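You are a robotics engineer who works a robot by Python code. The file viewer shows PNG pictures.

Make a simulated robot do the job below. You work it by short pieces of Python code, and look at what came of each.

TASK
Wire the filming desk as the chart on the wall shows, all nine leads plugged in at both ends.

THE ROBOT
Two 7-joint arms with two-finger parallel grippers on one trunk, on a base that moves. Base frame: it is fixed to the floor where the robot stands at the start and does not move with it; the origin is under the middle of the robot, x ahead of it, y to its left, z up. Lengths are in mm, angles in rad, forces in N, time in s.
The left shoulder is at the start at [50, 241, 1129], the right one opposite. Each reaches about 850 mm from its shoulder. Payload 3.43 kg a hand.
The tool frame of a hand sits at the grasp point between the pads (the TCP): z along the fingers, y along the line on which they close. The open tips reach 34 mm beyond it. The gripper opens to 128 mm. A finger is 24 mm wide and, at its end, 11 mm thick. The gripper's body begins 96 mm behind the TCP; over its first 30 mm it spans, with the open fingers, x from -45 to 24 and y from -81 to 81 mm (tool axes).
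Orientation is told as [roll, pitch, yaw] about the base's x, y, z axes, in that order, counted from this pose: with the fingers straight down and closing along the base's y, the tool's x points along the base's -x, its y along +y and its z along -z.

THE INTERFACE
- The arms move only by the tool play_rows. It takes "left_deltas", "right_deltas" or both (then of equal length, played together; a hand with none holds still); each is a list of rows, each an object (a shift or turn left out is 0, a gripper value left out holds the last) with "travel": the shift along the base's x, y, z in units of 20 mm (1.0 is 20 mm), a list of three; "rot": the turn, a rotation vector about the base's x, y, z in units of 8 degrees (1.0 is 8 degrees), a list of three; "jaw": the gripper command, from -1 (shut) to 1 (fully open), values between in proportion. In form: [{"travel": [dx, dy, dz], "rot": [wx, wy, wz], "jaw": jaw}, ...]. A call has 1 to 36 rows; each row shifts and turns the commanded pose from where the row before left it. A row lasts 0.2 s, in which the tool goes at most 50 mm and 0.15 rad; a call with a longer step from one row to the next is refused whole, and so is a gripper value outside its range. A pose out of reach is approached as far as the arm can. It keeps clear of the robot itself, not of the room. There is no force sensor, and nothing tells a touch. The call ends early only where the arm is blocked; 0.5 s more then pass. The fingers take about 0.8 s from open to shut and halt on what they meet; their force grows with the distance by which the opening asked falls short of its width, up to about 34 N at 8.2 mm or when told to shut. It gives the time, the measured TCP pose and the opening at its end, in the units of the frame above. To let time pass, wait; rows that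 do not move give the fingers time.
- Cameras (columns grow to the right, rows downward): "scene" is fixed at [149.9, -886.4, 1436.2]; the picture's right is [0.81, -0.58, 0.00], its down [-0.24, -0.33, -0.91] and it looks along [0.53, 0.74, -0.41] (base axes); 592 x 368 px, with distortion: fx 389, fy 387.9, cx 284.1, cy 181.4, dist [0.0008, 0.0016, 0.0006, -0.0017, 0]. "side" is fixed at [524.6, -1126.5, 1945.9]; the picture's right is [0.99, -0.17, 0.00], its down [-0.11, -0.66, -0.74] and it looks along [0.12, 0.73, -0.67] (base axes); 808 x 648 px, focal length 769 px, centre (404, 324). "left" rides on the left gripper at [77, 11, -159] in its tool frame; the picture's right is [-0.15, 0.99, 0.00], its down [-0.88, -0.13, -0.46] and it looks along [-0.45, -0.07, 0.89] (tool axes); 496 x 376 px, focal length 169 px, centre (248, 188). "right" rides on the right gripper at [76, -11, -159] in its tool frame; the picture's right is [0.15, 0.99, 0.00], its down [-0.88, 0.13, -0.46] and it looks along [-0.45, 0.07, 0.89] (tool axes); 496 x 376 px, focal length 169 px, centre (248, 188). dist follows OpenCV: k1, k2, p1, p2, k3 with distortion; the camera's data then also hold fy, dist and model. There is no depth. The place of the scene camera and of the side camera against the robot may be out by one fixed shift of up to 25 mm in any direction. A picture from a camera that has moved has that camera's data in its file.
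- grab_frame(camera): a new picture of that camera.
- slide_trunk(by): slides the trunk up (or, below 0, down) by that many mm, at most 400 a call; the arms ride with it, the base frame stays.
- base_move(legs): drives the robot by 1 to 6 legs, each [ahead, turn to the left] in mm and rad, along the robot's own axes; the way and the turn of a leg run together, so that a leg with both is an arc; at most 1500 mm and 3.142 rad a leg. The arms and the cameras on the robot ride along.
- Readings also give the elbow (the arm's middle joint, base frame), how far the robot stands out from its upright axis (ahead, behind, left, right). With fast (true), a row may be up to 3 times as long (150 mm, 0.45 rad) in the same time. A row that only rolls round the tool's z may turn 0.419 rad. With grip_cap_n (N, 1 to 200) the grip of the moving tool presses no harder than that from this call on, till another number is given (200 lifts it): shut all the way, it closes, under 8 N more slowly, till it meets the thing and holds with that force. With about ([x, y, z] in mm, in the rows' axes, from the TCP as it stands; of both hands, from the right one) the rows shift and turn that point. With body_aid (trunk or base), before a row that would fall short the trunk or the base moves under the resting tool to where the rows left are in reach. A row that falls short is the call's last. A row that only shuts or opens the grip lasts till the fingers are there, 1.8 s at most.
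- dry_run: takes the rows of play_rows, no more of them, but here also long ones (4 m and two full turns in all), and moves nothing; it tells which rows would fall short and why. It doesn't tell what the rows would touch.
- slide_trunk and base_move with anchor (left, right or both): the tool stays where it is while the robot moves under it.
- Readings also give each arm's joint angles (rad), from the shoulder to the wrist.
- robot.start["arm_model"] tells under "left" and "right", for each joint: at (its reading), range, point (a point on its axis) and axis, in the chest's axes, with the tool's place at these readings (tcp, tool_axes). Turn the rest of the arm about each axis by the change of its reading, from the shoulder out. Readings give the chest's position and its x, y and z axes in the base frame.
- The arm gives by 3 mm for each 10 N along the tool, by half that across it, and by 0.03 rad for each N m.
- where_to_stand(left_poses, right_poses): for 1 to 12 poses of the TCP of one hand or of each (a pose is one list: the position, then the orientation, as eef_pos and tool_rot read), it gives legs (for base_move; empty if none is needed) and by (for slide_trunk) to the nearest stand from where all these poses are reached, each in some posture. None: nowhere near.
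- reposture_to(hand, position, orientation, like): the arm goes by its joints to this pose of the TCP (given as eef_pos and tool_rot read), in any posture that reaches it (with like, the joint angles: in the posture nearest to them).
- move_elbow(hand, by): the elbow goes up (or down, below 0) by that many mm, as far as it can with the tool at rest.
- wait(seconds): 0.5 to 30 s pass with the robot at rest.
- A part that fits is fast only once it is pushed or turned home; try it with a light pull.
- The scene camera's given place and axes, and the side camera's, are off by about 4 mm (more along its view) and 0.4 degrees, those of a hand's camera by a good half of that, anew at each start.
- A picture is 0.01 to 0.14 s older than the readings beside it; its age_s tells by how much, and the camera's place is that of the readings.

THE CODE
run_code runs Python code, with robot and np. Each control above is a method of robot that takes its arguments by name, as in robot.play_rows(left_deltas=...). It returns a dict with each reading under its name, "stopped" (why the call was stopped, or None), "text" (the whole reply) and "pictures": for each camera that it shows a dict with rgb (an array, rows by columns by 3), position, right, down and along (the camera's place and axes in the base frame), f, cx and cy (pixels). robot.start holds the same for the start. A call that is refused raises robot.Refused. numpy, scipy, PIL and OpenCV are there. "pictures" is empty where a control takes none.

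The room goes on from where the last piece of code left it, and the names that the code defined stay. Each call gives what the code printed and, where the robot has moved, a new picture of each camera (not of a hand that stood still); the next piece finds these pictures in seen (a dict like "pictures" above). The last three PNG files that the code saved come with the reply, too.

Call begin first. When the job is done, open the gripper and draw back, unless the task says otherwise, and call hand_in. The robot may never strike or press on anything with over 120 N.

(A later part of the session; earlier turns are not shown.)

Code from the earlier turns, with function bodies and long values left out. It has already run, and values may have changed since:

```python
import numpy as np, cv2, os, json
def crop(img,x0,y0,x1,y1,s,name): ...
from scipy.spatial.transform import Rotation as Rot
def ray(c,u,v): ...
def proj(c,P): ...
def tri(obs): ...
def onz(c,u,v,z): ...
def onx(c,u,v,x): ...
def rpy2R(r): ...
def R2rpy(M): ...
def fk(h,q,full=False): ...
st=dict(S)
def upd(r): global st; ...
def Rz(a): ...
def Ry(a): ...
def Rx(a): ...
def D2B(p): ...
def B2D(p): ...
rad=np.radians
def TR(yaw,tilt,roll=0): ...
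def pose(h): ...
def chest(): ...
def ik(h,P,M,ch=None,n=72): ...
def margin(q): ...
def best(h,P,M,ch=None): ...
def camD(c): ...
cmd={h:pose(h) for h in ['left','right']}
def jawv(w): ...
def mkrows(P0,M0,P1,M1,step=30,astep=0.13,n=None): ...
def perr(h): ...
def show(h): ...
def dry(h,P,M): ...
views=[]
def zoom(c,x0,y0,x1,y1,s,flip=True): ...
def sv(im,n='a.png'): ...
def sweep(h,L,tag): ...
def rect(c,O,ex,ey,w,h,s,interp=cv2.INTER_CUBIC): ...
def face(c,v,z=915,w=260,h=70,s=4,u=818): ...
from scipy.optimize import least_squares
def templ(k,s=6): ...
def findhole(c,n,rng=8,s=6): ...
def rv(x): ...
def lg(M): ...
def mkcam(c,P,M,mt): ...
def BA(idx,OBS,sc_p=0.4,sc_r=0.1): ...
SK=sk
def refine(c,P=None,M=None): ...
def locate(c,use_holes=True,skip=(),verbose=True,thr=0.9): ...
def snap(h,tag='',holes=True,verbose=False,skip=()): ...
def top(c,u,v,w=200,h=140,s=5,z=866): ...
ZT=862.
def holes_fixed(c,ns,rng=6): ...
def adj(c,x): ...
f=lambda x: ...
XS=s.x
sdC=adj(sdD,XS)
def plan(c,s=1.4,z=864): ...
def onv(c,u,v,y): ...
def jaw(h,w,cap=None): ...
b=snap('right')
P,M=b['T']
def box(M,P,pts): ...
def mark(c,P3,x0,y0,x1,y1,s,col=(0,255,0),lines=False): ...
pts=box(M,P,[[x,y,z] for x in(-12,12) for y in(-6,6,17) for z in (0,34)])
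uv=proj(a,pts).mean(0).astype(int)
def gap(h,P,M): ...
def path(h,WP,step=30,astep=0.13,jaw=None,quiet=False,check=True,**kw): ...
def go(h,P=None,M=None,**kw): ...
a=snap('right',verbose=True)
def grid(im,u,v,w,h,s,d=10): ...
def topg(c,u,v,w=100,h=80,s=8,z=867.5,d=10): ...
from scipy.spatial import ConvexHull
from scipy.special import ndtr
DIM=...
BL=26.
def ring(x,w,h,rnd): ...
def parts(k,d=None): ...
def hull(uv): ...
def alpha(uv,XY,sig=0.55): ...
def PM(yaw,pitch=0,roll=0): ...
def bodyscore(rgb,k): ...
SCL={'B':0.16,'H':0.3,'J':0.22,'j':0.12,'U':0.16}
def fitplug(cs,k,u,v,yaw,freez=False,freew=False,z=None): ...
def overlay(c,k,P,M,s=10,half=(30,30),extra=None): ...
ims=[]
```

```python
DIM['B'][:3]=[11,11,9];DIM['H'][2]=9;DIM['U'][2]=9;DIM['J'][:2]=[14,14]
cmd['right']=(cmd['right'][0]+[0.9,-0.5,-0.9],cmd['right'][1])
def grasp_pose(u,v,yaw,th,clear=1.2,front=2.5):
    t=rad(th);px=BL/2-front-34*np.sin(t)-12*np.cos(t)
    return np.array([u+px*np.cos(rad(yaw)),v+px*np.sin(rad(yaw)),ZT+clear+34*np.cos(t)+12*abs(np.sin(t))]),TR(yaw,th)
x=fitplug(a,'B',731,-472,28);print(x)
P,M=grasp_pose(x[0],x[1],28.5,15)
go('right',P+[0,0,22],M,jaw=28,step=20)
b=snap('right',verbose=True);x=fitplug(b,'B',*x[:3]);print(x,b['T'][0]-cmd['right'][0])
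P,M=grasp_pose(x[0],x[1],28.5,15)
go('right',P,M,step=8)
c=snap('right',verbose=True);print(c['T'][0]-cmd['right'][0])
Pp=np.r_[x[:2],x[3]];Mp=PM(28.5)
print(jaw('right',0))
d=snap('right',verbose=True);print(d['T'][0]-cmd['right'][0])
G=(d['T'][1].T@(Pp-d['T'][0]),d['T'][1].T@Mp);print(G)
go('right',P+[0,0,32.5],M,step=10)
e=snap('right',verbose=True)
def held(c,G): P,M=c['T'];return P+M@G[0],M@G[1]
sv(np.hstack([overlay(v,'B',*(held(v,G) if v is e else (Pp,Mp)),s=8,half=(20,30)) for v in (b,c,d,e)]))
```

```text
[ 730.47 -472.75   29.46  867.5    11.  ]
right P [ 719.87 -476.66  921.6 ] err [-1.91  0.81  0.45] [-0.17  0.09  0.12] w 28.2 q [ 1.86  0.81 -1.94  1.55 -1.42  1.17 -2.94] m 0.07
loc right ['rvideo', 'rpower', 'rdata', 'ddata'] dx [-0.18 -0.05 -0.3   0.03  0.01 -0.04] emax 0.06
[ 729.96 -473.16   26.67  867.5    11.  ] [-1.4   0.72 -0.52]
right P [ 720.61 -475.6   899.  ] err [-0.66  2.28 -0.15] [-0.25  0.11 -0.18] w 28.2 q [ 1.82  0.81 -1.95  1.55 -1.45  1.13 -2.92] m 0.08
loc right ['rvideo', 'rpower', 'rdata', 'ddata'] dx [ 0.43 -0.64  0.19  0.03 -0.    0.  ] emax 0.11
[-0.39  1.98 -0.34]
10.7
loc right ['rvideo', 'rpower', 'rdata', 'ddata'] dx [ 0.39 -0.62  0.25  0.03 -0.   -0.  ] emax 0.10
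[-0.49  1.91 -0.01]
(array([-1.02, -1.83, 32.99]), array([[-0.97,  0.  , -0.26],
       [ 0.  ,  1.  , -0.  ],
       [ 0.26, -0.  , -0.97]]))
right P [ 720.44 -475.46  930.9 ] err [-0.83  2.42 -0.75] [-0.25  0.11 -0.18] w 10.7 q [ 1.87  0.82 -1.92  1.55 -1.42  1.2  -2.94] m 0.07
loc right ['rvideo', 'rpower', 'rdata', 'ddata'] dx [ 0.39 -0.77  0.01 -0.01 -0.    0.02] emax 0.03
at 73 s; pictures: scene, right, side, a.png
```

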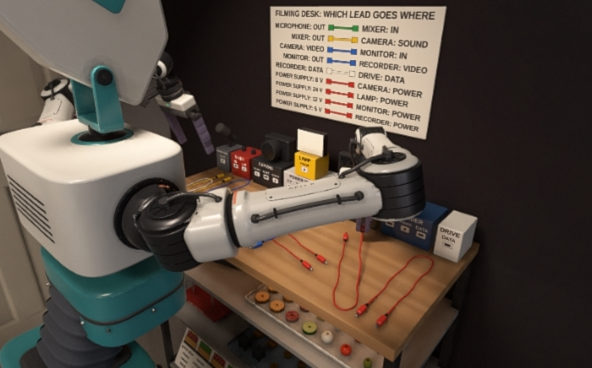

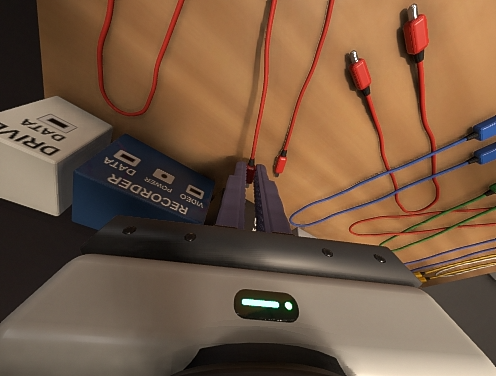

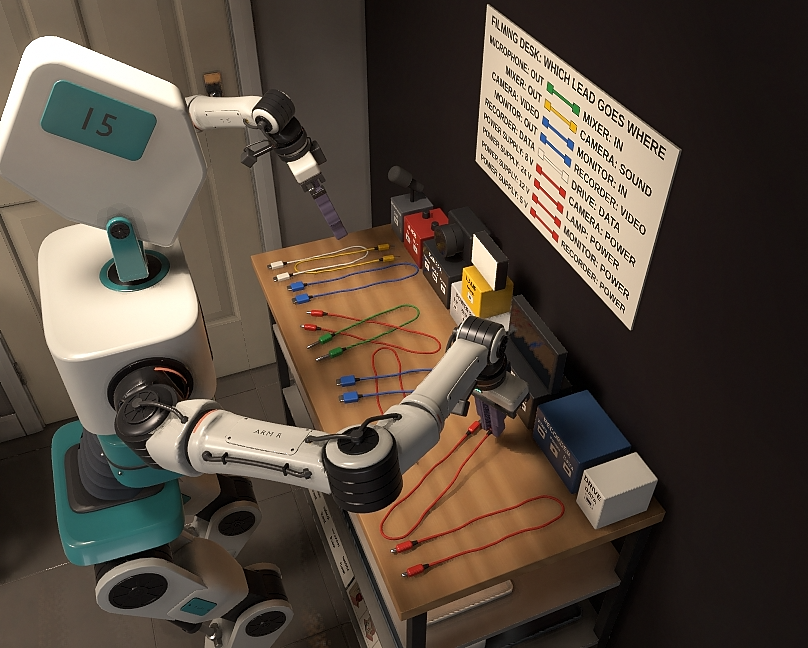

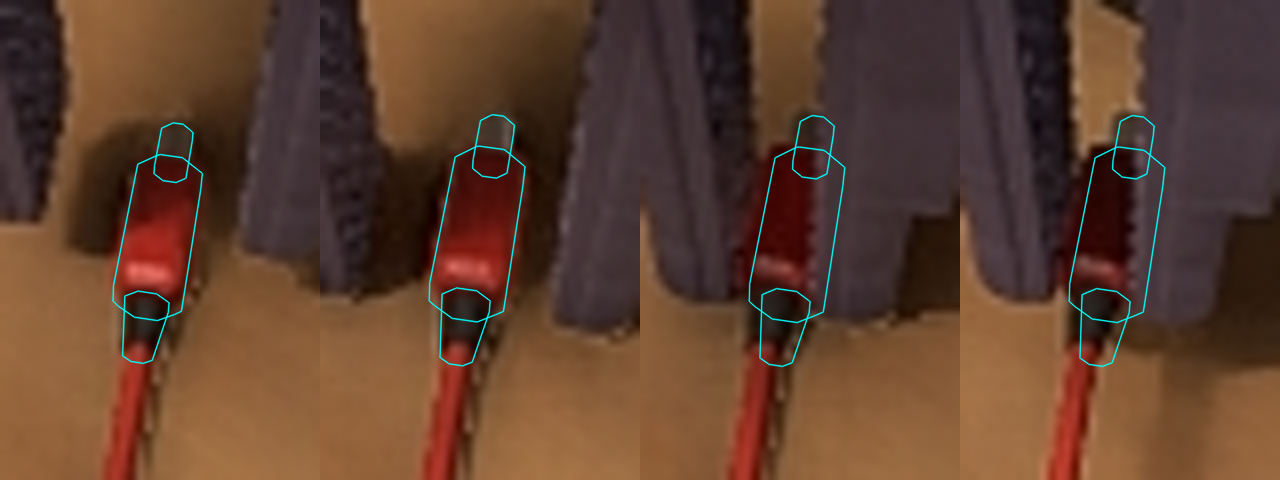

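```python
G=(np.array([G[0][0],0,G[0][2]]),G[1]);HG={'right':('B',G)}
FY=0.2
def tool_for(h,n,gap_,dv=0,dz=0,pitch=0,yaw=0,roll=0):
    "tool pose that puts the plug tip gap_ mm before the hole"
    k,G=HG[h];Mp=PM(FY+yaw,pitch,roll);tip=SK[n]+np.array([-gap_,dv,dz]);Pp=tip-Mp[:,0]*(BL/2+DIM[k][2])
    M=Mp@G[1].T;return Pp-M@G[0],M
def tiperr(h,c,n):
    k,G=HG[h];P,M=held(c,G);tip=P+M[:,0]*(BL/2+DIM[k][2]);e=Rot.from_matrix(M).as_euler('ZYX',degrees=True)
    return tip-SK[n],np.array([e[0]-FY,-e[1],e[2]])
def servo(h,n,gap_,iters=3,tol=0.25,**kw):
    for it in range(iters+1):
        c=snap(h,skip=(n,));Pt,Mt=tool_for(h,n,gap_,**kw);e,a=tiperr(h,c,n)
        print('tip',e,'ypr',a,'nh',c['nh'],'T-cmd',c['T'][0]-cmd[h][0])
        d=e-np.array([-gap_,kw.get('dv',0),kw.get('dz',0)])
        if it==iters or (np.abs(d[1:]).max()<tol and abs(d[0])<1): return c
        go(h,cmd[h][0]+Pt-c['T'][0],Mt@c['T'][1].T@cmd[h][1],quiet=True,check=False)
go('right',*tool_for('right','rpower',25),step=20)
go('right',*tool_for('right','rpower',5),step=10)
c=servo('right','rpower',5)
s_=adj(snap('side'),XS);s_['cam']='side'
sv(np.hstack([overlay(c,'B',*held(c,G),s=10,half=(30,30),extra=SK['rpower']),overlay(s_,'B',*held(c,G),s=10,half=(30,30),extra=SK['rpower'])]))
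```

```text
right P [ 742.25 -552.42  931.7 ] err [-0.95  1.25  0.06] [ 0.21 -0.15  0.04] w 10.7 q [ 1.89  0.86 -1.97  1.44 -1.48  1.22 -2.57] m 0.43
right P [ 763.76 -551.    931.3 ] err [ 0.56  2.67 -0.34] [ 0.21 -0.15  0.09] w 10.7 q [ 1.86  0.8  -1.96  1.33 -1.46  1.22 -2.63] m 0.37
tip [-5.45  1.87 -0.79] ypr [0.11 0.13 0.15] nh 6 T-cmd [-0.52  1.73 -0.87]
tip [-5.3  -1.25  0.37] ypr [-0.33 -0.25 -0.16] nh 6 T-cmd [-0.68  0.75 -0.36]
tip [-5.14  0.31  0.55] ypr [0.08 0.13 0.08] nh 6 T-cmd [-0.88  0.97  0.12]
tip [-5.12  0.41 -0.49] ypr [0.12 0.14 0.15] nh 6 T-cmd [-1.08  1.23 -0.45]
at 76 s; pictures: scene, right, side, a.png
```

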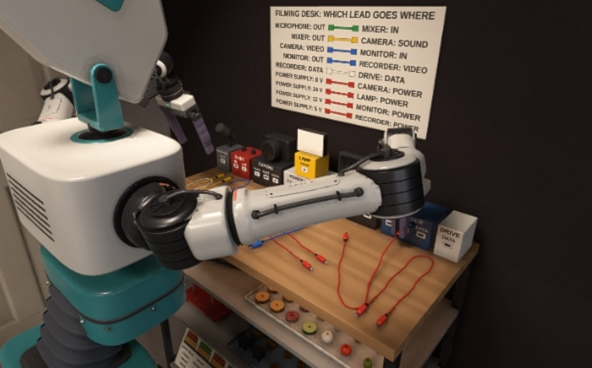

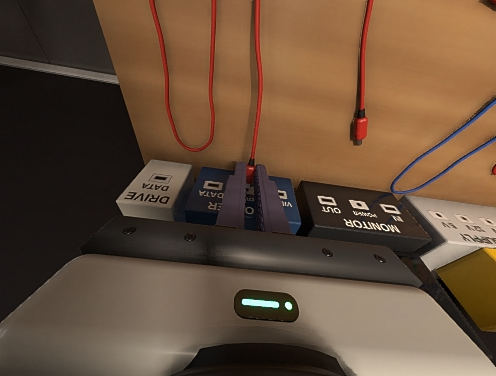

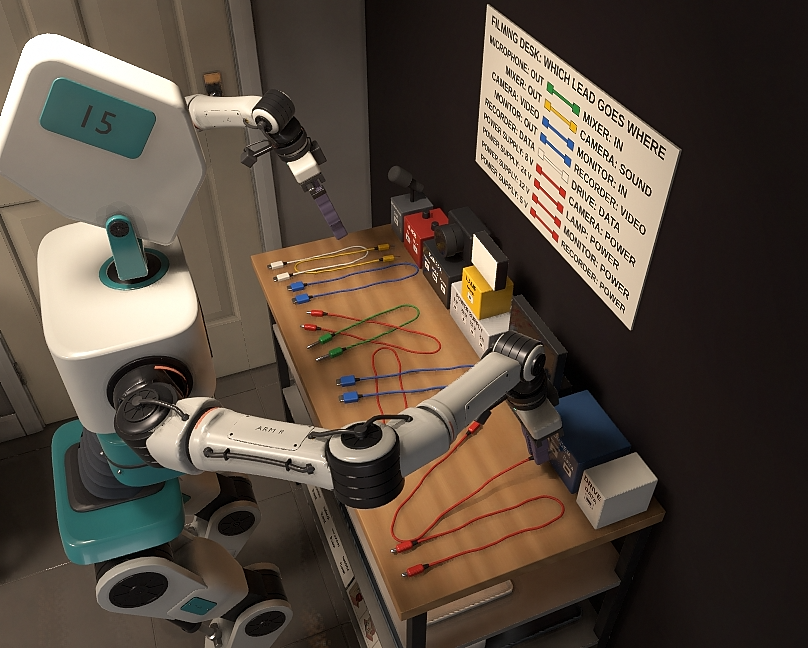

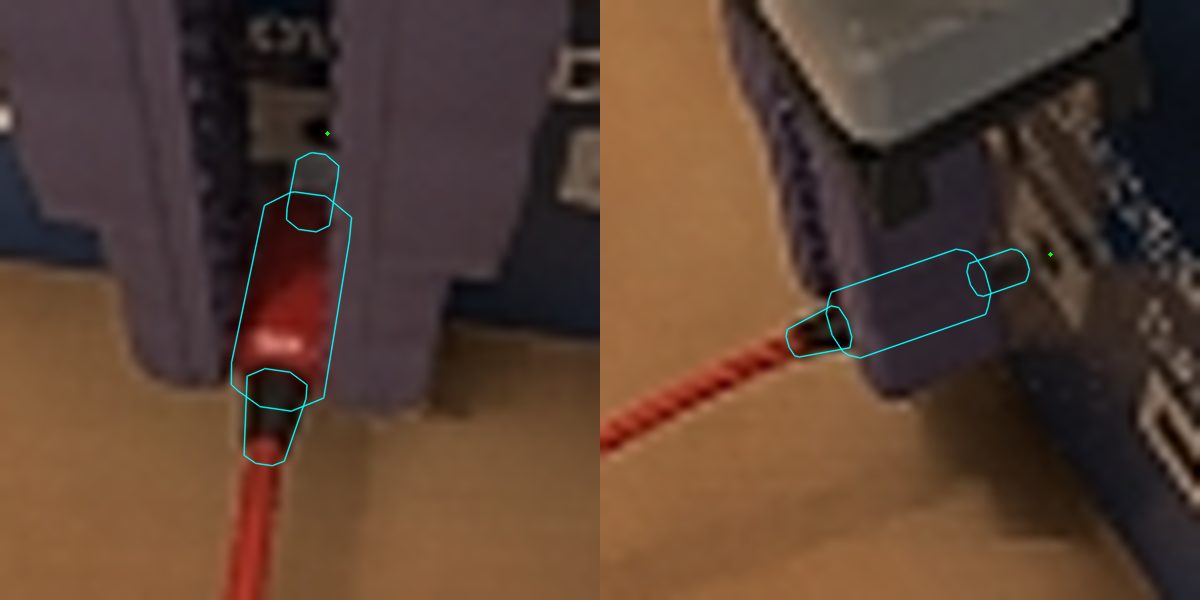

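```python
def nudge(h,n,d,step=5):
    go(h,cmd[h][0]+np.asarray(d,float),quiet=True,check=False,step=step);c=snap(h,skip=(n,));e,a=tiperr(h,c,n)
    print('d',np.asarray(d,float),'tip',e,'ypr',a,'nh',c['nh'],'T-cmd',c['T'][0]-cmd[h][0],'w',c['w']);return c,e
c,e=nudge('right','rpower',[2,-0.3,0.4])
c,e=nudge('right','rpower',[2,0,0])
cs=[c]
c,e=nudge('right','rpower',[2,-e[1]*0.7,-e[2]*0.7]);cs.append(c)
c,e=nudge('right','rpower',[2,0,0]);cs.append(c)
sv(np.hstack([overlay(c,'B',*held(c,G),s=10,half=(16,25),extra=SK['rpower']) for c in cs]))
```

```text
d [ 2.  -0.3  0.4] tip [-2.74  0.12 -0.67] ypr [0.16 0.04 0.14] nh 6 T-cmd [-0.64  1.23 -0.97] w 10.7
d [2. 0. 0.] tip [-1.95 -0.34  1.14] ypr [0.04 0.1  0.06] nh 6 T-cmd [-1.89  0.87  0.81] w 10.7
d [ 2.    0.24 -0.8 ] tip [-0.43 -0.35  1.11] ypr [0.04 0.15 0.05] nh 6 T-cmd [-2.39  0.63  1.55] w 10.7
d [2. 0. 0.] tip [ 0.63 -0.33  1.18] ypr [ 0.04 -0.05 -0.02] nh 6 T-cmd [-3.23  0.69  1.73] w 10.7
at 78 s; pictures: scene, right, side, a.png
```

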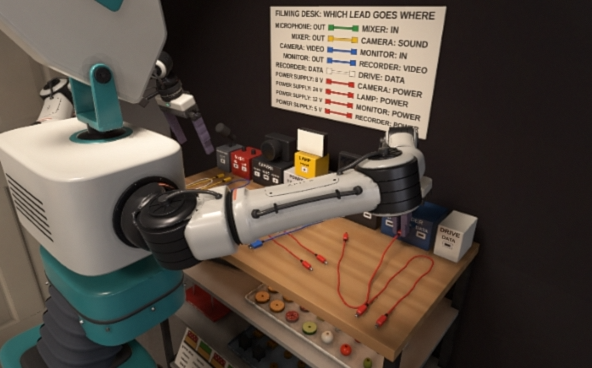

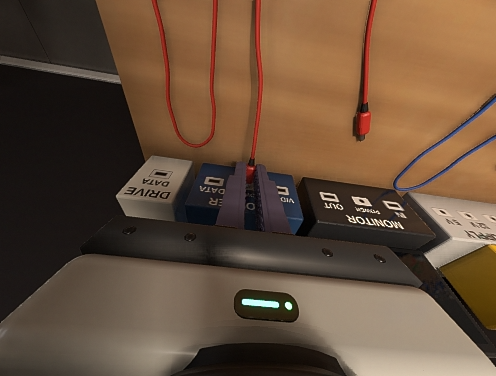

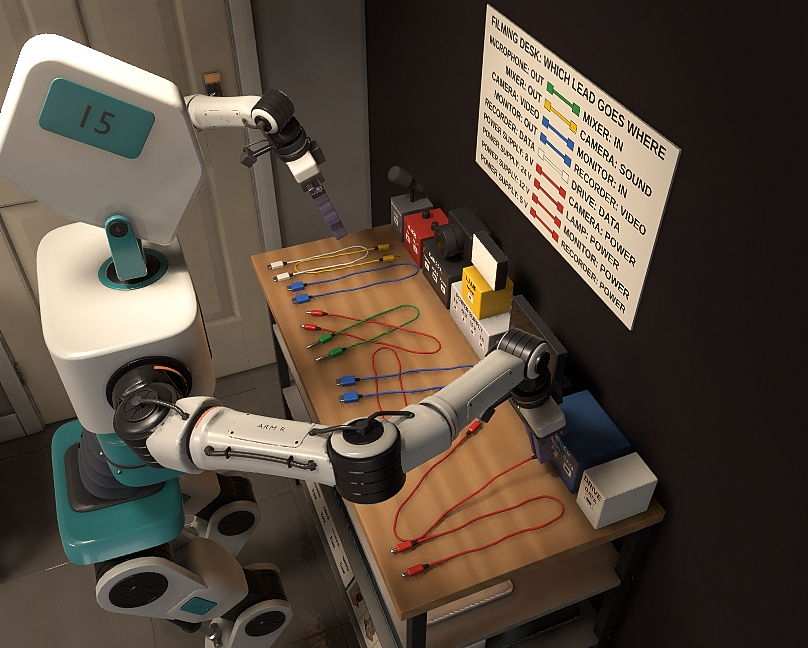

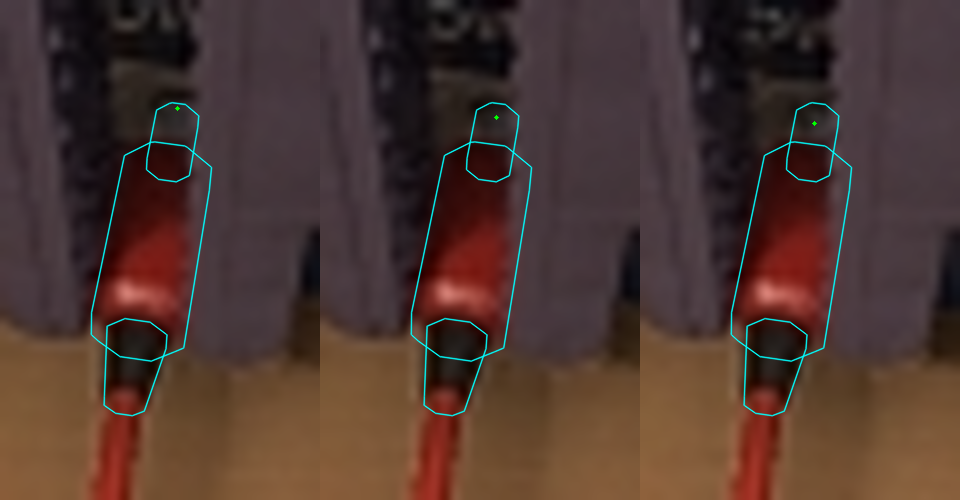

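```python
c,e=nudge('right','rpower',[2,-0.3,1.6])
cs=[c]
for i in range(5):
    e0=e;c,e=nudge('right','rpower',[2,0,0]);cs.append(c)
    if (c['T'][0]-cmd['right'][0])[0]<-6: break
s_=adj(snap('side'),XS)
sv(np.hstack([overlay(c,'B',*held(c,G),s=10,half=(16,25),extra=SK['rpower']) for c in (cs[0],cs[-1])]+[overlay(s_,'B',*held(c,G),s=10,half=(25,25),extra=SK['rpower'])]))
```

```text
d [ 2.  -0.3  1.6] tip [ 1.26 -0.32  1.21] ypr [ 0.11 -0.41  0.05] nh 6 T-cmd [-4.39  0.92  0.36] w 10.7
d [2. 0. 0.] tip [ 1.79 -0.33  1.21] ypr [ 0.04 -0.51  0.  ] nh 6 T-cmd [-5.82  0.98  0.41] w 10.7
d [2. 0. 0.] tip [ 4.57 -0.29  1.18] ypr [ 0.01 -0.55 -0.16] nh 6 T-cmd [-5.01  1.12  0.4 ] w 10.7
d [2. 0. 0.] tip [ 6.43 -0.26  1.2 ] ypr [ 0.02 -0.64 -0.13] nh 6 T-cmd [-5.1   1.13  0.47] w 10.7
d [2. 0. 0.] tip [ 6.46 -0.27  1.19] ypr [ 0.04 -0.94 -0.1 ] nh 6 T-cmd [-6.9   1.09  0.62] w 10.7
at 81 s; pictures: scene, right, side, a.png
```

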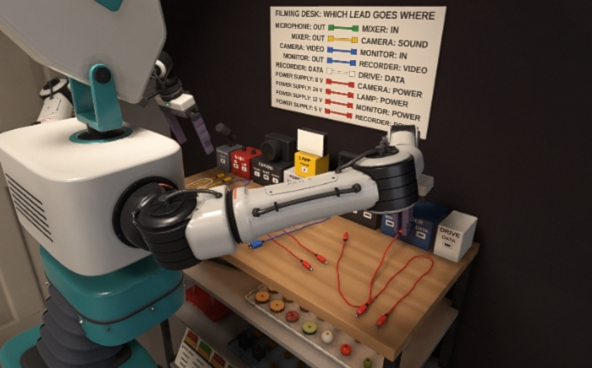

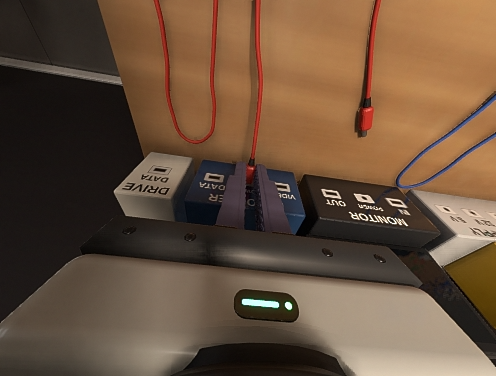

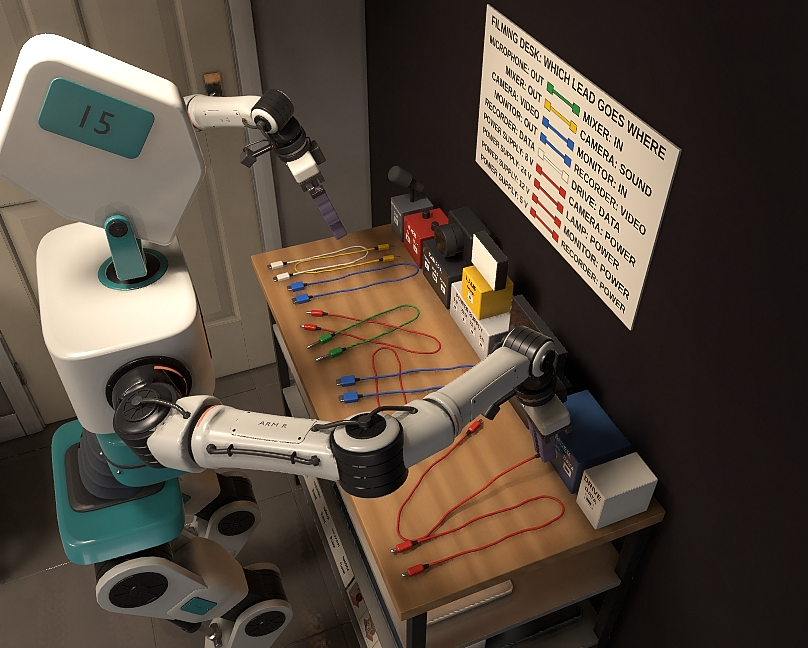

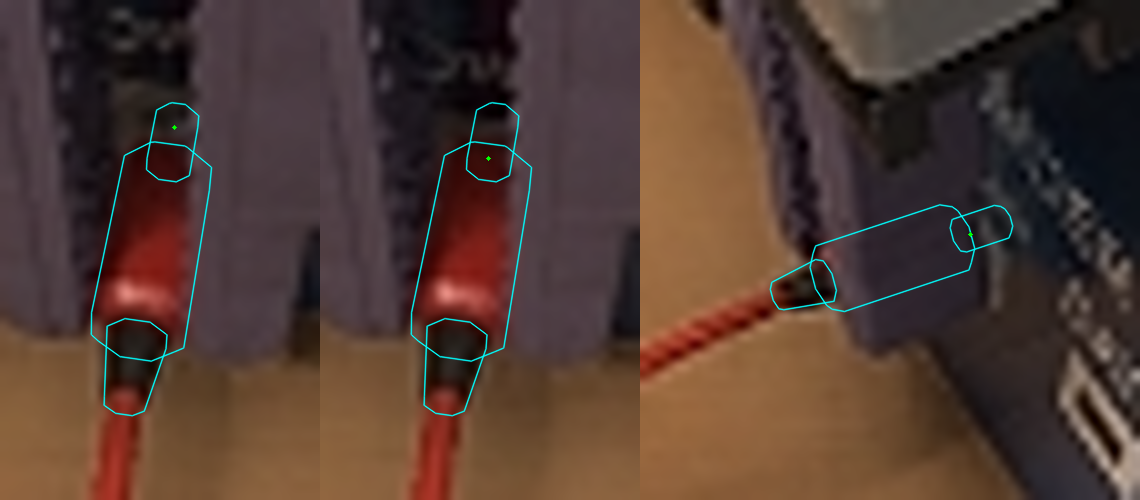

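```python
c,e=nudge('right','rpower',[-5.9,0,0])
c,e=nudge('right','rpower',[-1.5,0,0])
c,e=nudge('right','rpower',[1.5,0,0])
print(jaw('right',26))
f=snap('right',skip=('rpower',))
go('right',cmd['right'][0]+[-12,0,35],step=15)
go('right',[745,-470,950],TR(0,35),jaw=100)
g=snap('right',skip=('rpower',),verbose=True);s_=adj(snap('side'),XS)
def seated(n): return SK[n]-[BL/2,0,0],PM(FY)
sv(np.hstack([overlay(v,'B',*seated('rpower'),s=9,half=(22,25)) for v in (f,g,s_)]))
```

```text
d [-5.9  0.   0. ] tip [ 6.42 -0.25  1.22] ypr [-0.05 -0.09 -0.23] nh 6 T-cmd [-1.52  1.24  0.19] w 10.7
d [-1.5  0.   0. ] tip [ 6.38 -0.25  1.23] ypr [-0.03  0.1  -0.17] nh 6 T-cmd [-0.16  1.19  0.1 ] w 10.7
d [1.5 0.  0. ] tip [ 6.36 -0.25  1.26] ypr [ 0.01  0.03 -0.11] nh 6 T-cmd [-1.64  1.13  0.16] w 10.7
25.8
right P [ 763.07 -555.04  966.8 ] err [-1.11 -0.05 -0.92] [-0.06  0.02 -0.19] w 25.8 q [ 1.93  0.78 -1.96  1.3  -1.42  1.29 -2.65] m 0.35
right P [ 744.89 -468.54  949.2 ] err [-0.11  1.46 -0.8 ] [-0.05  0.05 -0.2 ] w 100.2 q [ 1.94  0.85 -2.01  1.82 -1.93  1.03 -2.02] m 0.55
loc right ['24V', '12V', '5V', 'min', 'mout', 'rvideo', 'rdata', 'ddata', 'lamp'] dx [ 0.45 -0.45 -0.93 -0.01 -0.01 -0.09] emax 0.05
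at 86 s; pictures: scene, right, side, a.png
```

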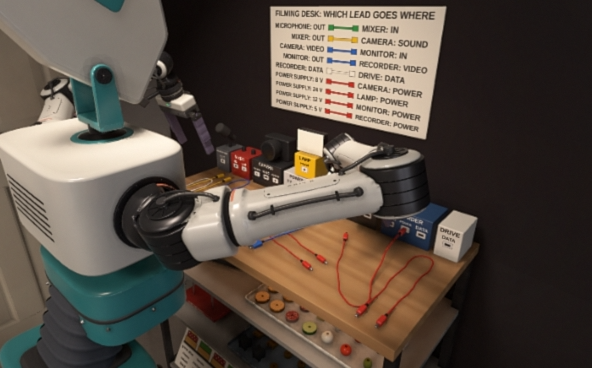

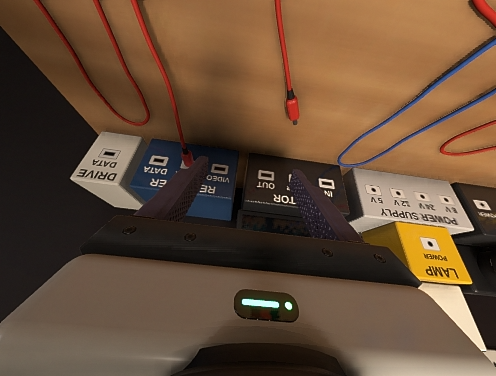

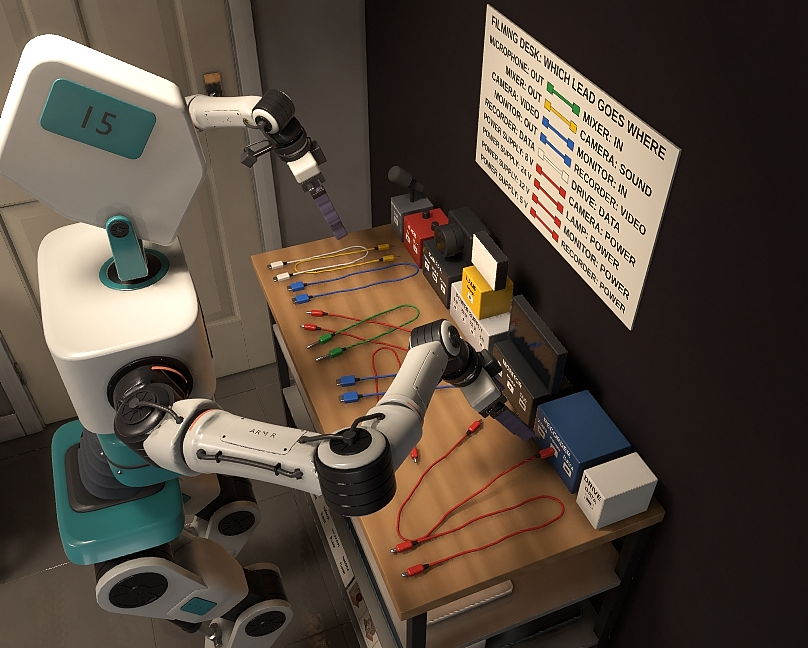

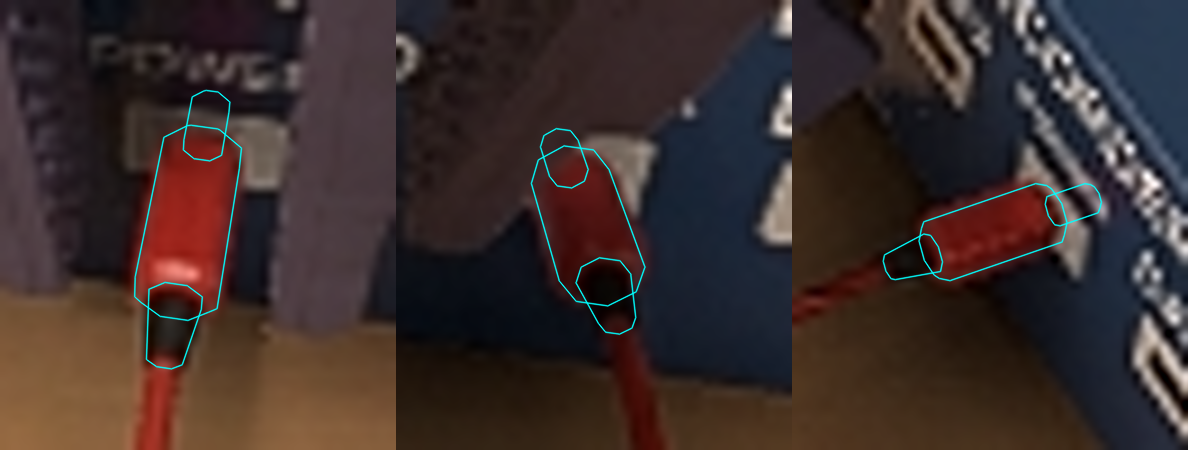

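```python
DONE=['rpower']
_locate=locate
def locate(c,use_holes=True,skip=(),verbose=True,thr=0.9): return _locate(c,use_holes,tuple(skip)+tuple(DONE),verbose,thr)
def side():
    s_=adj(snap('side'),XS);s_['cam']='side';return s_
def pick(h,k,u,v,yaw,th=15,fixyaw=False,extra=16,clear=1.2,front=2.5,lift=32.5,bias=(1.2,-0.7)):
    W=DIM[k][0];P,M=grasp_pose(u,v,yaw,th,clear,front)
    go(h,P+[0,0,24],M,jaw=W+extra+8,step=20,quiet=True)
    b=snap(h);x=fitplug(b,k,u,v,yaw)
    dy=(x[2]-yaw+180)%360-180;print('fit',x[:3],'guess',u,v,yaw)
    if np.hypot(x[0]-u,x[1]-v)>6 or abs(dy)>12:
        sv(overlay(b,k,np.r_[x[:2],x[3]],PM(x[2])));raise Exception('fit far from guess')
    if not fixyaw: yaw=yaw+dy*0.6
    P,M=grasp_pose(x[0],x[1],yaw,th,clear,front);off=b['T'][0]-cmd[h][0];off[2]*=0.6
    go(h,P-off+[0,0,10],M,jaw=W+extra,step=10,quiet=True,check=False)
    go(h,P-off,M,step=6,quiet=True,check=False)
    c=snap(h);print('at grasp err',c['T'][0]-P)
    w=jaw(h,0);d=snap(h);print('width',w)
    Pp=np.r_[x[:2],x[3]+bias[1]];Mp=PM(yaw);Pp=Pp+Mp[:,0]*bias[0]
    Pt,Mt=d['T'];g=Mt.T@(Pp-Pt);g[1]=GY[h];G=(g,TR(0,th).T);HG[h]=(k,G);print('G',g)
    if abs(w-W)>2.5: 
        sv(np.hstack([overlay(v_,k,Pp,Mp,s=8,half=(20,30)) for v_ in (b,c,d)]));raise Exception('odd width')
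    go(h,cmd[h][0]+[0,0,lift],None,step=10,quiet=True,check=False);e=snap(h)
    sv(np.hstack([overlay(v_,k,*(held(v_,G) if v_ is e or v_ is d else (Pp,Mp)),s=7,half=(18,28)) for v_ in (b,c,d,e)]),'pick.png')
    return e
GY={'right':0.25,'left':0.}
x=fitplug([a,g],'B',710,-434,27);print(x)
pick('right','B',x[0],x[1],26)
```

```text
[ 709.66 -434.08   27.69  867.5    11.  ]
fit [ 709.47 -433.81   27.2 ] guess 709.6559194360368 -434.0787716606354 26
at grasp err [ 0.32 -0.47  0.11]
width 10.8
G [-2.46  0.25 33.98]
at 92 s; pictures: scene, right, side, pick.png
```

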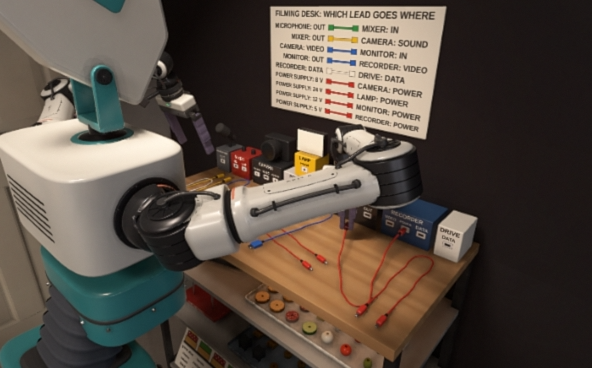

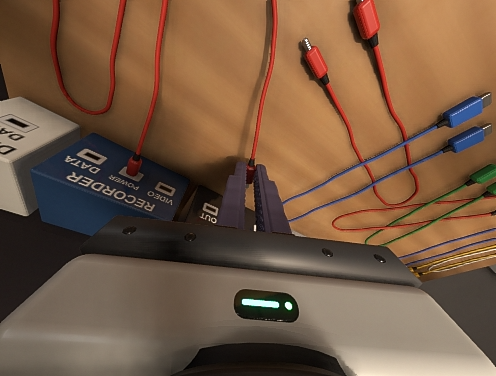

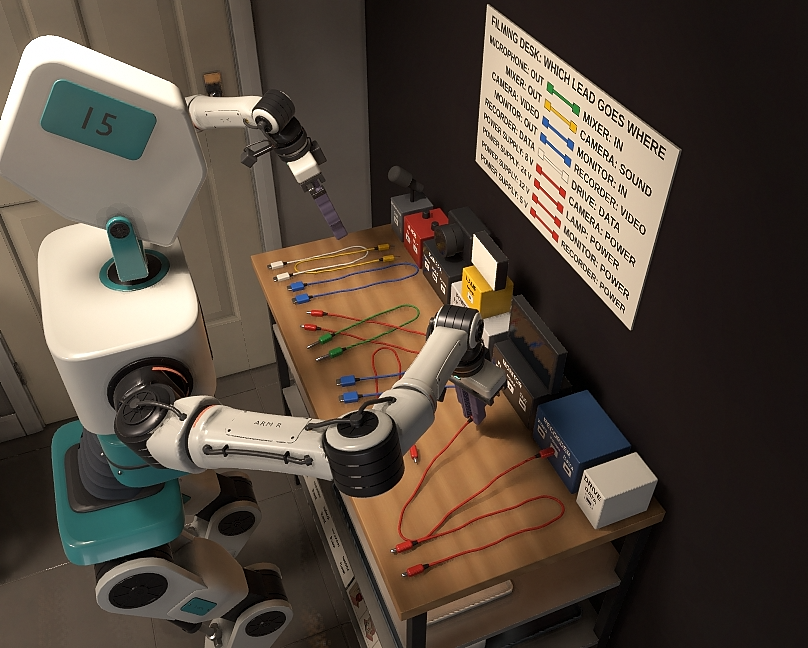

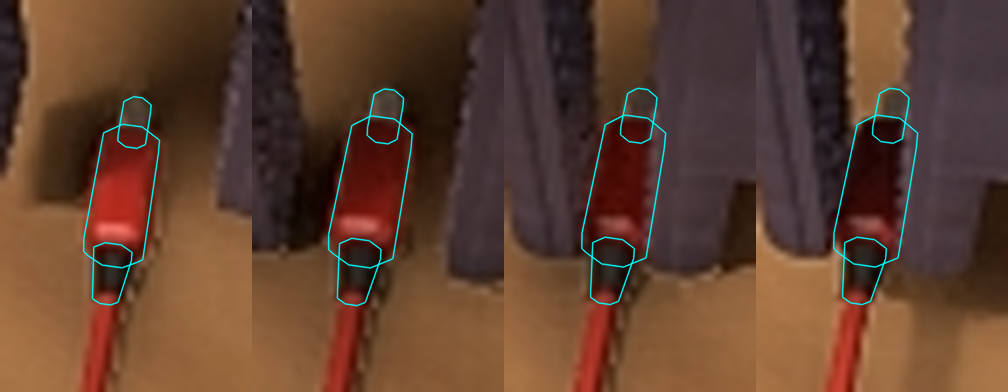

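```python
def insert(h,n,maxdef=7.0,**kw):
    k,G=HG[h];TL=DIM[k][2]
    go(h,*tool_for(h,n,6,**kw),step=8,quiet=True);c=snap(h,skip=(n,));e,a=tiperr(h,c,n)
    dv,dz=kw.get('dv',0),kw.get('dz',0);offs=[c['T'][0]-cmd[h][0]];print('start',e,a,c['nh'])
    if np.abs(a-[kw.get('yaw',0),kw.get('pitch',0),kw.get('roll',0)]).max()>0.7:
        Pt,Mt=tool_for(h,n,6,**kw);go(h,cmd[h][0]+Pt-c['T'][0],Mt@c['T'][1].T@cmd[h][1],quiet=True,check=False)
        c=snap(h,skip=(n,));e,a=tiperr(h,c,n);offs=[c['T'][0]-cmd[h][0]]
    def nd(d):
        go(h,cmd[h][0]+np.asarray(d,float),quiet=True,check=False,step=5);c=snap(h,skip=(n,));e,a=tiperr(h,c,n);return c,e,a,c['T'][0]-cmd[h][0]
    c,e,a,o=nd([-4-e[0],dv-e[1],dz-e[2]]);offs.append(o);base=np.mean(offs,0);print('pre',e,'base',base)
    d=np.r_[2.5,(dv-e[1]+(o-base)[1])*0.8,(dz-e[2]+(o-base)[2])*0.8];log=[];home=False
    for i in range(30):
        e0=e;c,e,a,o=nd(d);df=o-base;log.append('%.1f,%.1f,%.1f|%.1f'%(*e,-df[0]))
        if -df[0]>4.5 and e[0]-e0[0]<0.35 and e[0]>TL-3.6: home=True;break
        if -df[0]>maxdef: break
        if e[0]>TL+3.5: break
        d=np.r_[2.0 if (e[0]<3 or e[0]>TL-6 or -df[0]>3.5) else 3.5,0,0]
        if e[0]>-0.5 and e[0]-e0[0]>0.4: d[1:]=np.clip(df[1:]*0.6,-1,1)
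    print(' '.join(log),'ypr',a,'w',c['w'],'HOME' if home else 'NOT HOME')
    c,e1,a,o=nd([df[0],0,0])
    if home:
        c,e2,a,o=nd([-1.8,0,0]);print('pull',e2,(o-base));c,e2,a,o=nd([1.8,0,0])
    return home,c
def seated(n): return SK[n]-[BL/2,0,0],PM(FY)
def release(h,n,extra=15,up=(-14,0,38)):
    k=HG[h][0];jaw(h,DIM[k][0]+extra);f=snap(h,skip=(n,))
    go(h,cmd[h][0]+up,step=15,quiet=True);g=snap(h,skip=(n,));DONE.append(n)
    sv(np.hstack([overlay(v,k,*seated(n),s=8,half=(20,25)) for v in (f,g,side())]),'seat.png')
P,M=tool_for('right','5V',30)
path('right',[([720,-420,1040],TR(10,15)),([735,-290,1040],M),(P,M)],step=20)
ok,c=insert('right','5V')
if ok: release('right','5V')
```

```text
right P [ 734.26 -275.78  931.2 ] err [-1.06  1.57 -1.09] [ 0.   -0.07  0.32] w 10.8 q [ 1.9   0.21 -1.99  1.32 -1.39  1.2  -2.08] m 0.57
start [-6.98  0.98 -1.37] [ 0.17  0.05 -0.05] 8
pre [-3.86  0.26  0.69] base [-0.94  1.04 -1.05]
-1.2,0.1,0.0|-0.2 0.1,0.0,0.0|0.4 1.1,0.1,0.0|1.3 2.4,0.1,0.0|1.9 2.8,0.1,0.0|3.4 3.7,0.1,0.0|4.5 6.2,0.1,-0.0|3.9 8.2,0.1,-0.0|3.9 8.3,0.1,-0.0|5.7 ypr [ 0.14 -0.97 -0.17] w 10.8 HOME
pull [8.25 0.13 0.05] [ 1.17 -0.12 -0.44]
at 105 s; pictures: scene, right, side, seat.png
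```

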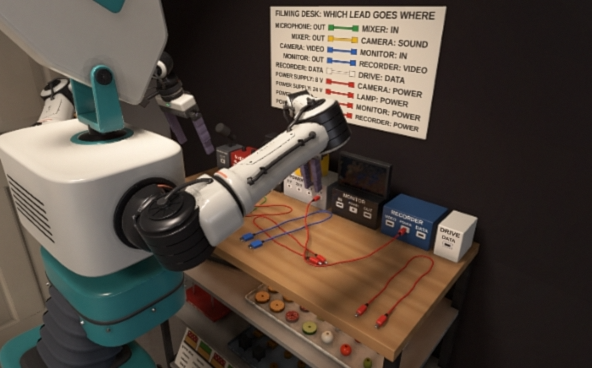

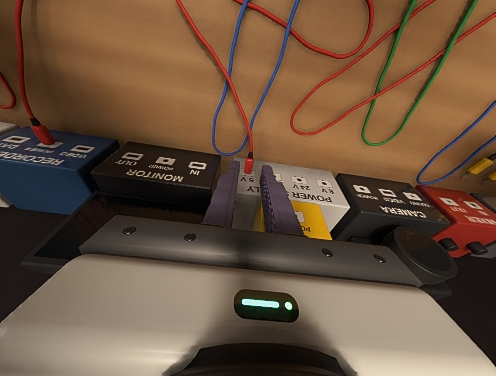

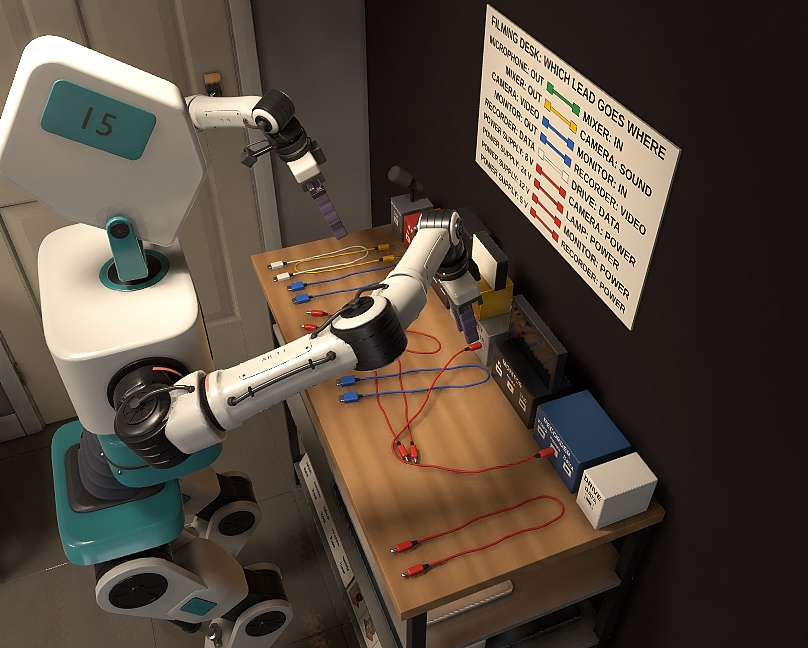

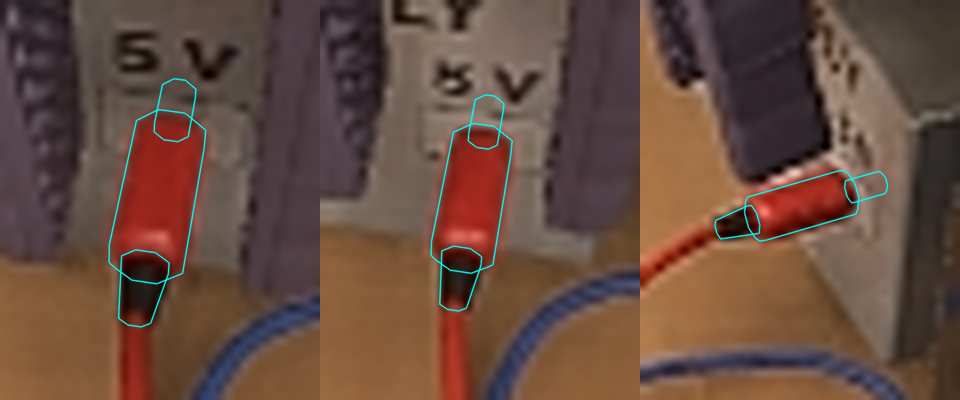

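```python
go('right',[660,-400,990],TR(0,5),jaw=128)
a=snap('right',verbose=True)
sv(topg(a,620,-370,w=380,h=280,s=3,d=20))
sv(topg(a,570,-420,w=140,h=110,s=7,d=10),'b.png')
```

```text
right P [ 659.19 -397.21  990.  ] err [-0.81  2.79  0.  ] [0.17 0.02 0.36] w 128.0 q [ 2.06  0.6  -1.96  1.62 -1.24  1.42 -2.21] m 0.59
loc right ['12V', 'min', 'mpower', 'mout', 'rvideo'] dx [ 1.01 -0.87  0.4  -0.05 -0.02 -0.03] emax 0.07
at 107 s; pictures: scene, right, side, a.png, b.png
```

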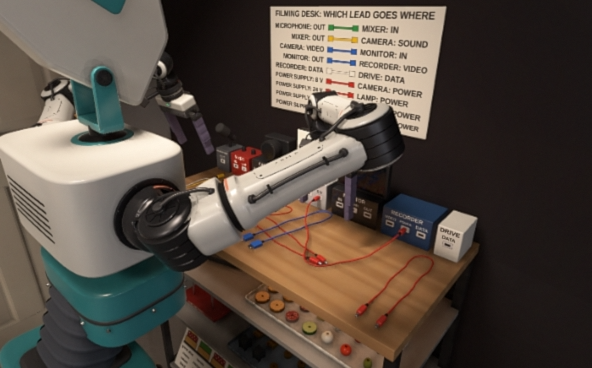

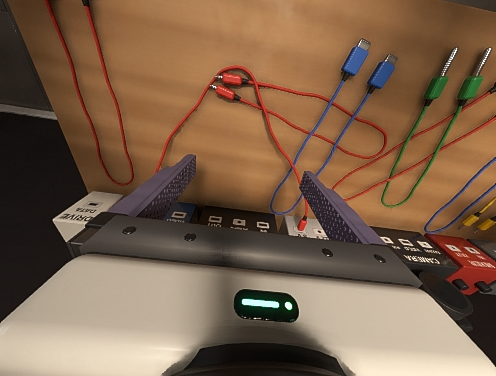

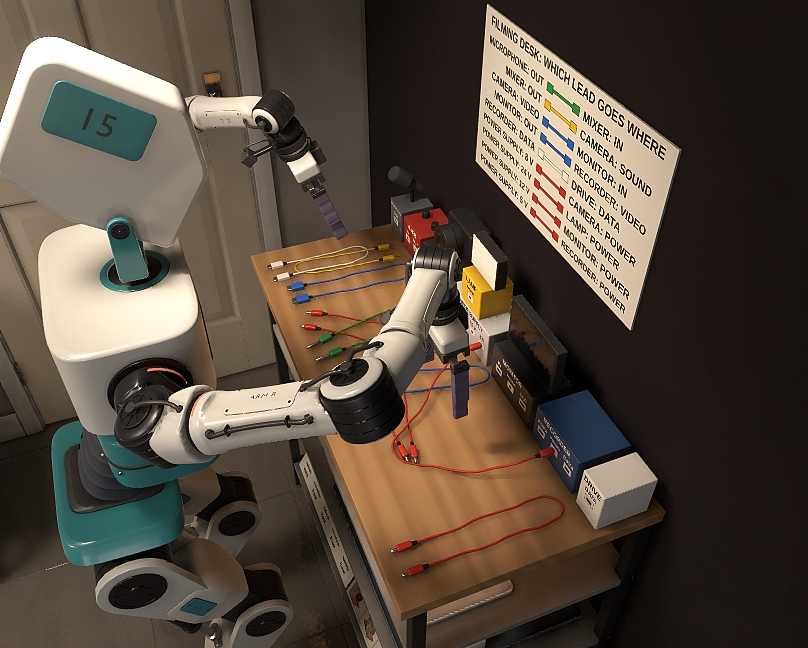

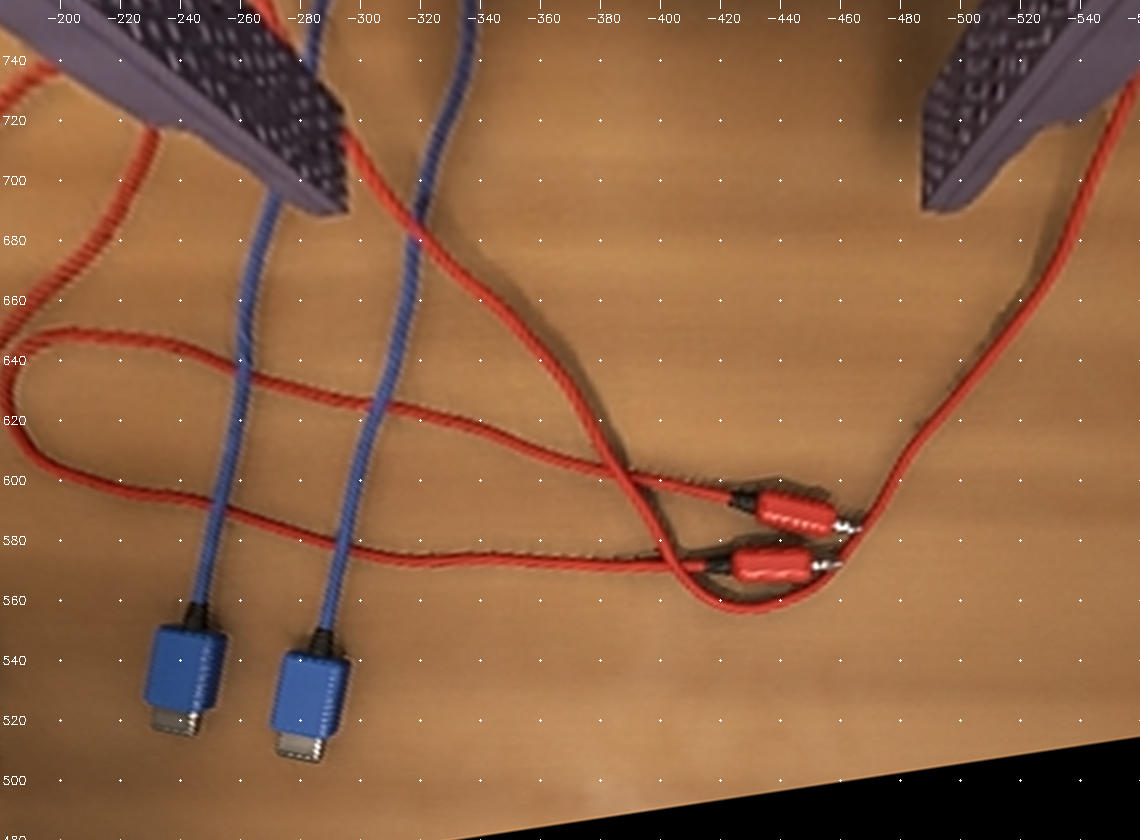

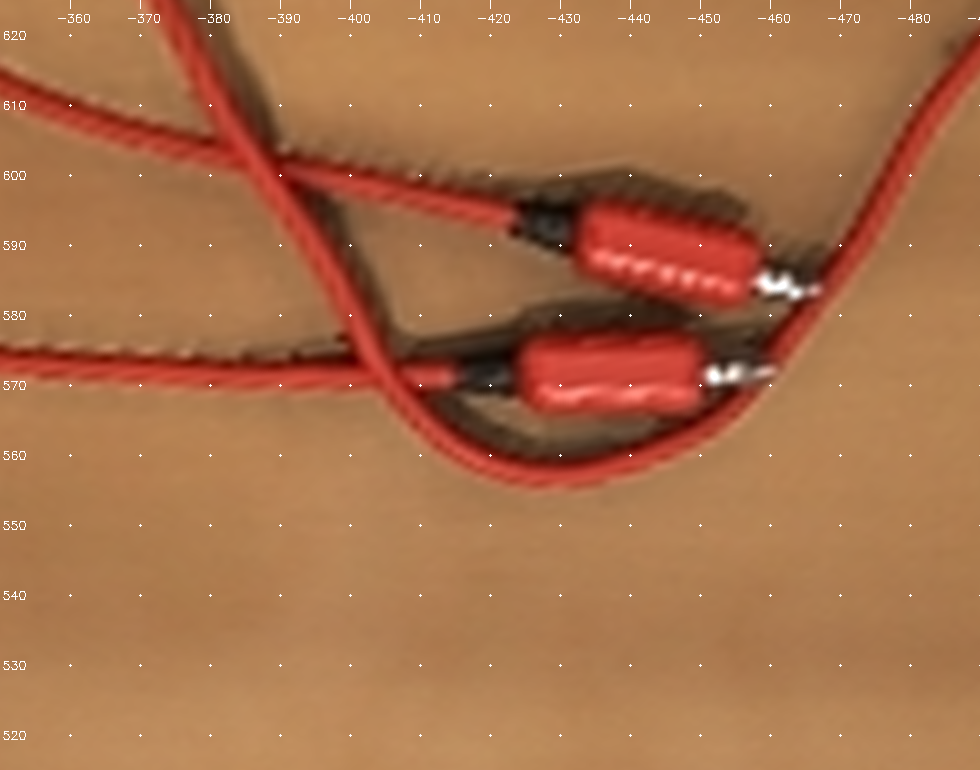

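```python
def turn(h,P,y0,y1,th,th1=None,n=None):
    "waypoints that move to P while turning heading y0->y1"
    P0=cmd[h][0];n=n or max(1,int(np.ceil(abs(y1-y0)/30)));th1=th if th1 is None else th1
    return [(P0+(np.asarray(P,float)-P0)*(i+1)/n,TR(y0+(y1-y0)*(i+1)/n,th+(th1-th)*(i+1)/n)) for i in range(n)]
x=fitplug([a,views[24]],'H',529,-283.5,170);print(x);xL=fitplug([a,views[24]],'H',537,-241.5,170);print(xL)
path('right',turn('right',[545,-290,985],0,-190,5,15),jaw=50)
e=pick('right','H',x[0],x[1],-190,extra=12,bias=(0.5,-0.3))
show('right')
```

```text
[ 528.77 -282.86  167.9   867.     20.  ]
[ 537.39 -241.25  169.03  867.     20.  ]
right P [ 543.5  -286.14  983.9 ] err [-1.5   3.86 -1.1 ] [-0.3   0.18 -0.3 ] w 50.1 q [ 2.27  0.26 -2.22  1.66 -0.62  1.28  1.13] m 0.34
fit [ 529.35 -281.92 -191.69] guess 528.7732731619437 -282.8553390781878 -190
at grasp err [-0.7  -0.74  0.31]
width 18.8
G [-0.9   0.25 33.41]
right P [ 538.87 -286.25  931.3 ] err [-0.5   1.65 -2.07] [-0.26  0.12 -0.39] w 18.8 q [ 2.15  0.27 -2.21  1.71 -0.74  1.19  1.21] m 0.35
at 118 s; pictures: scene, right, side, pick.png
```

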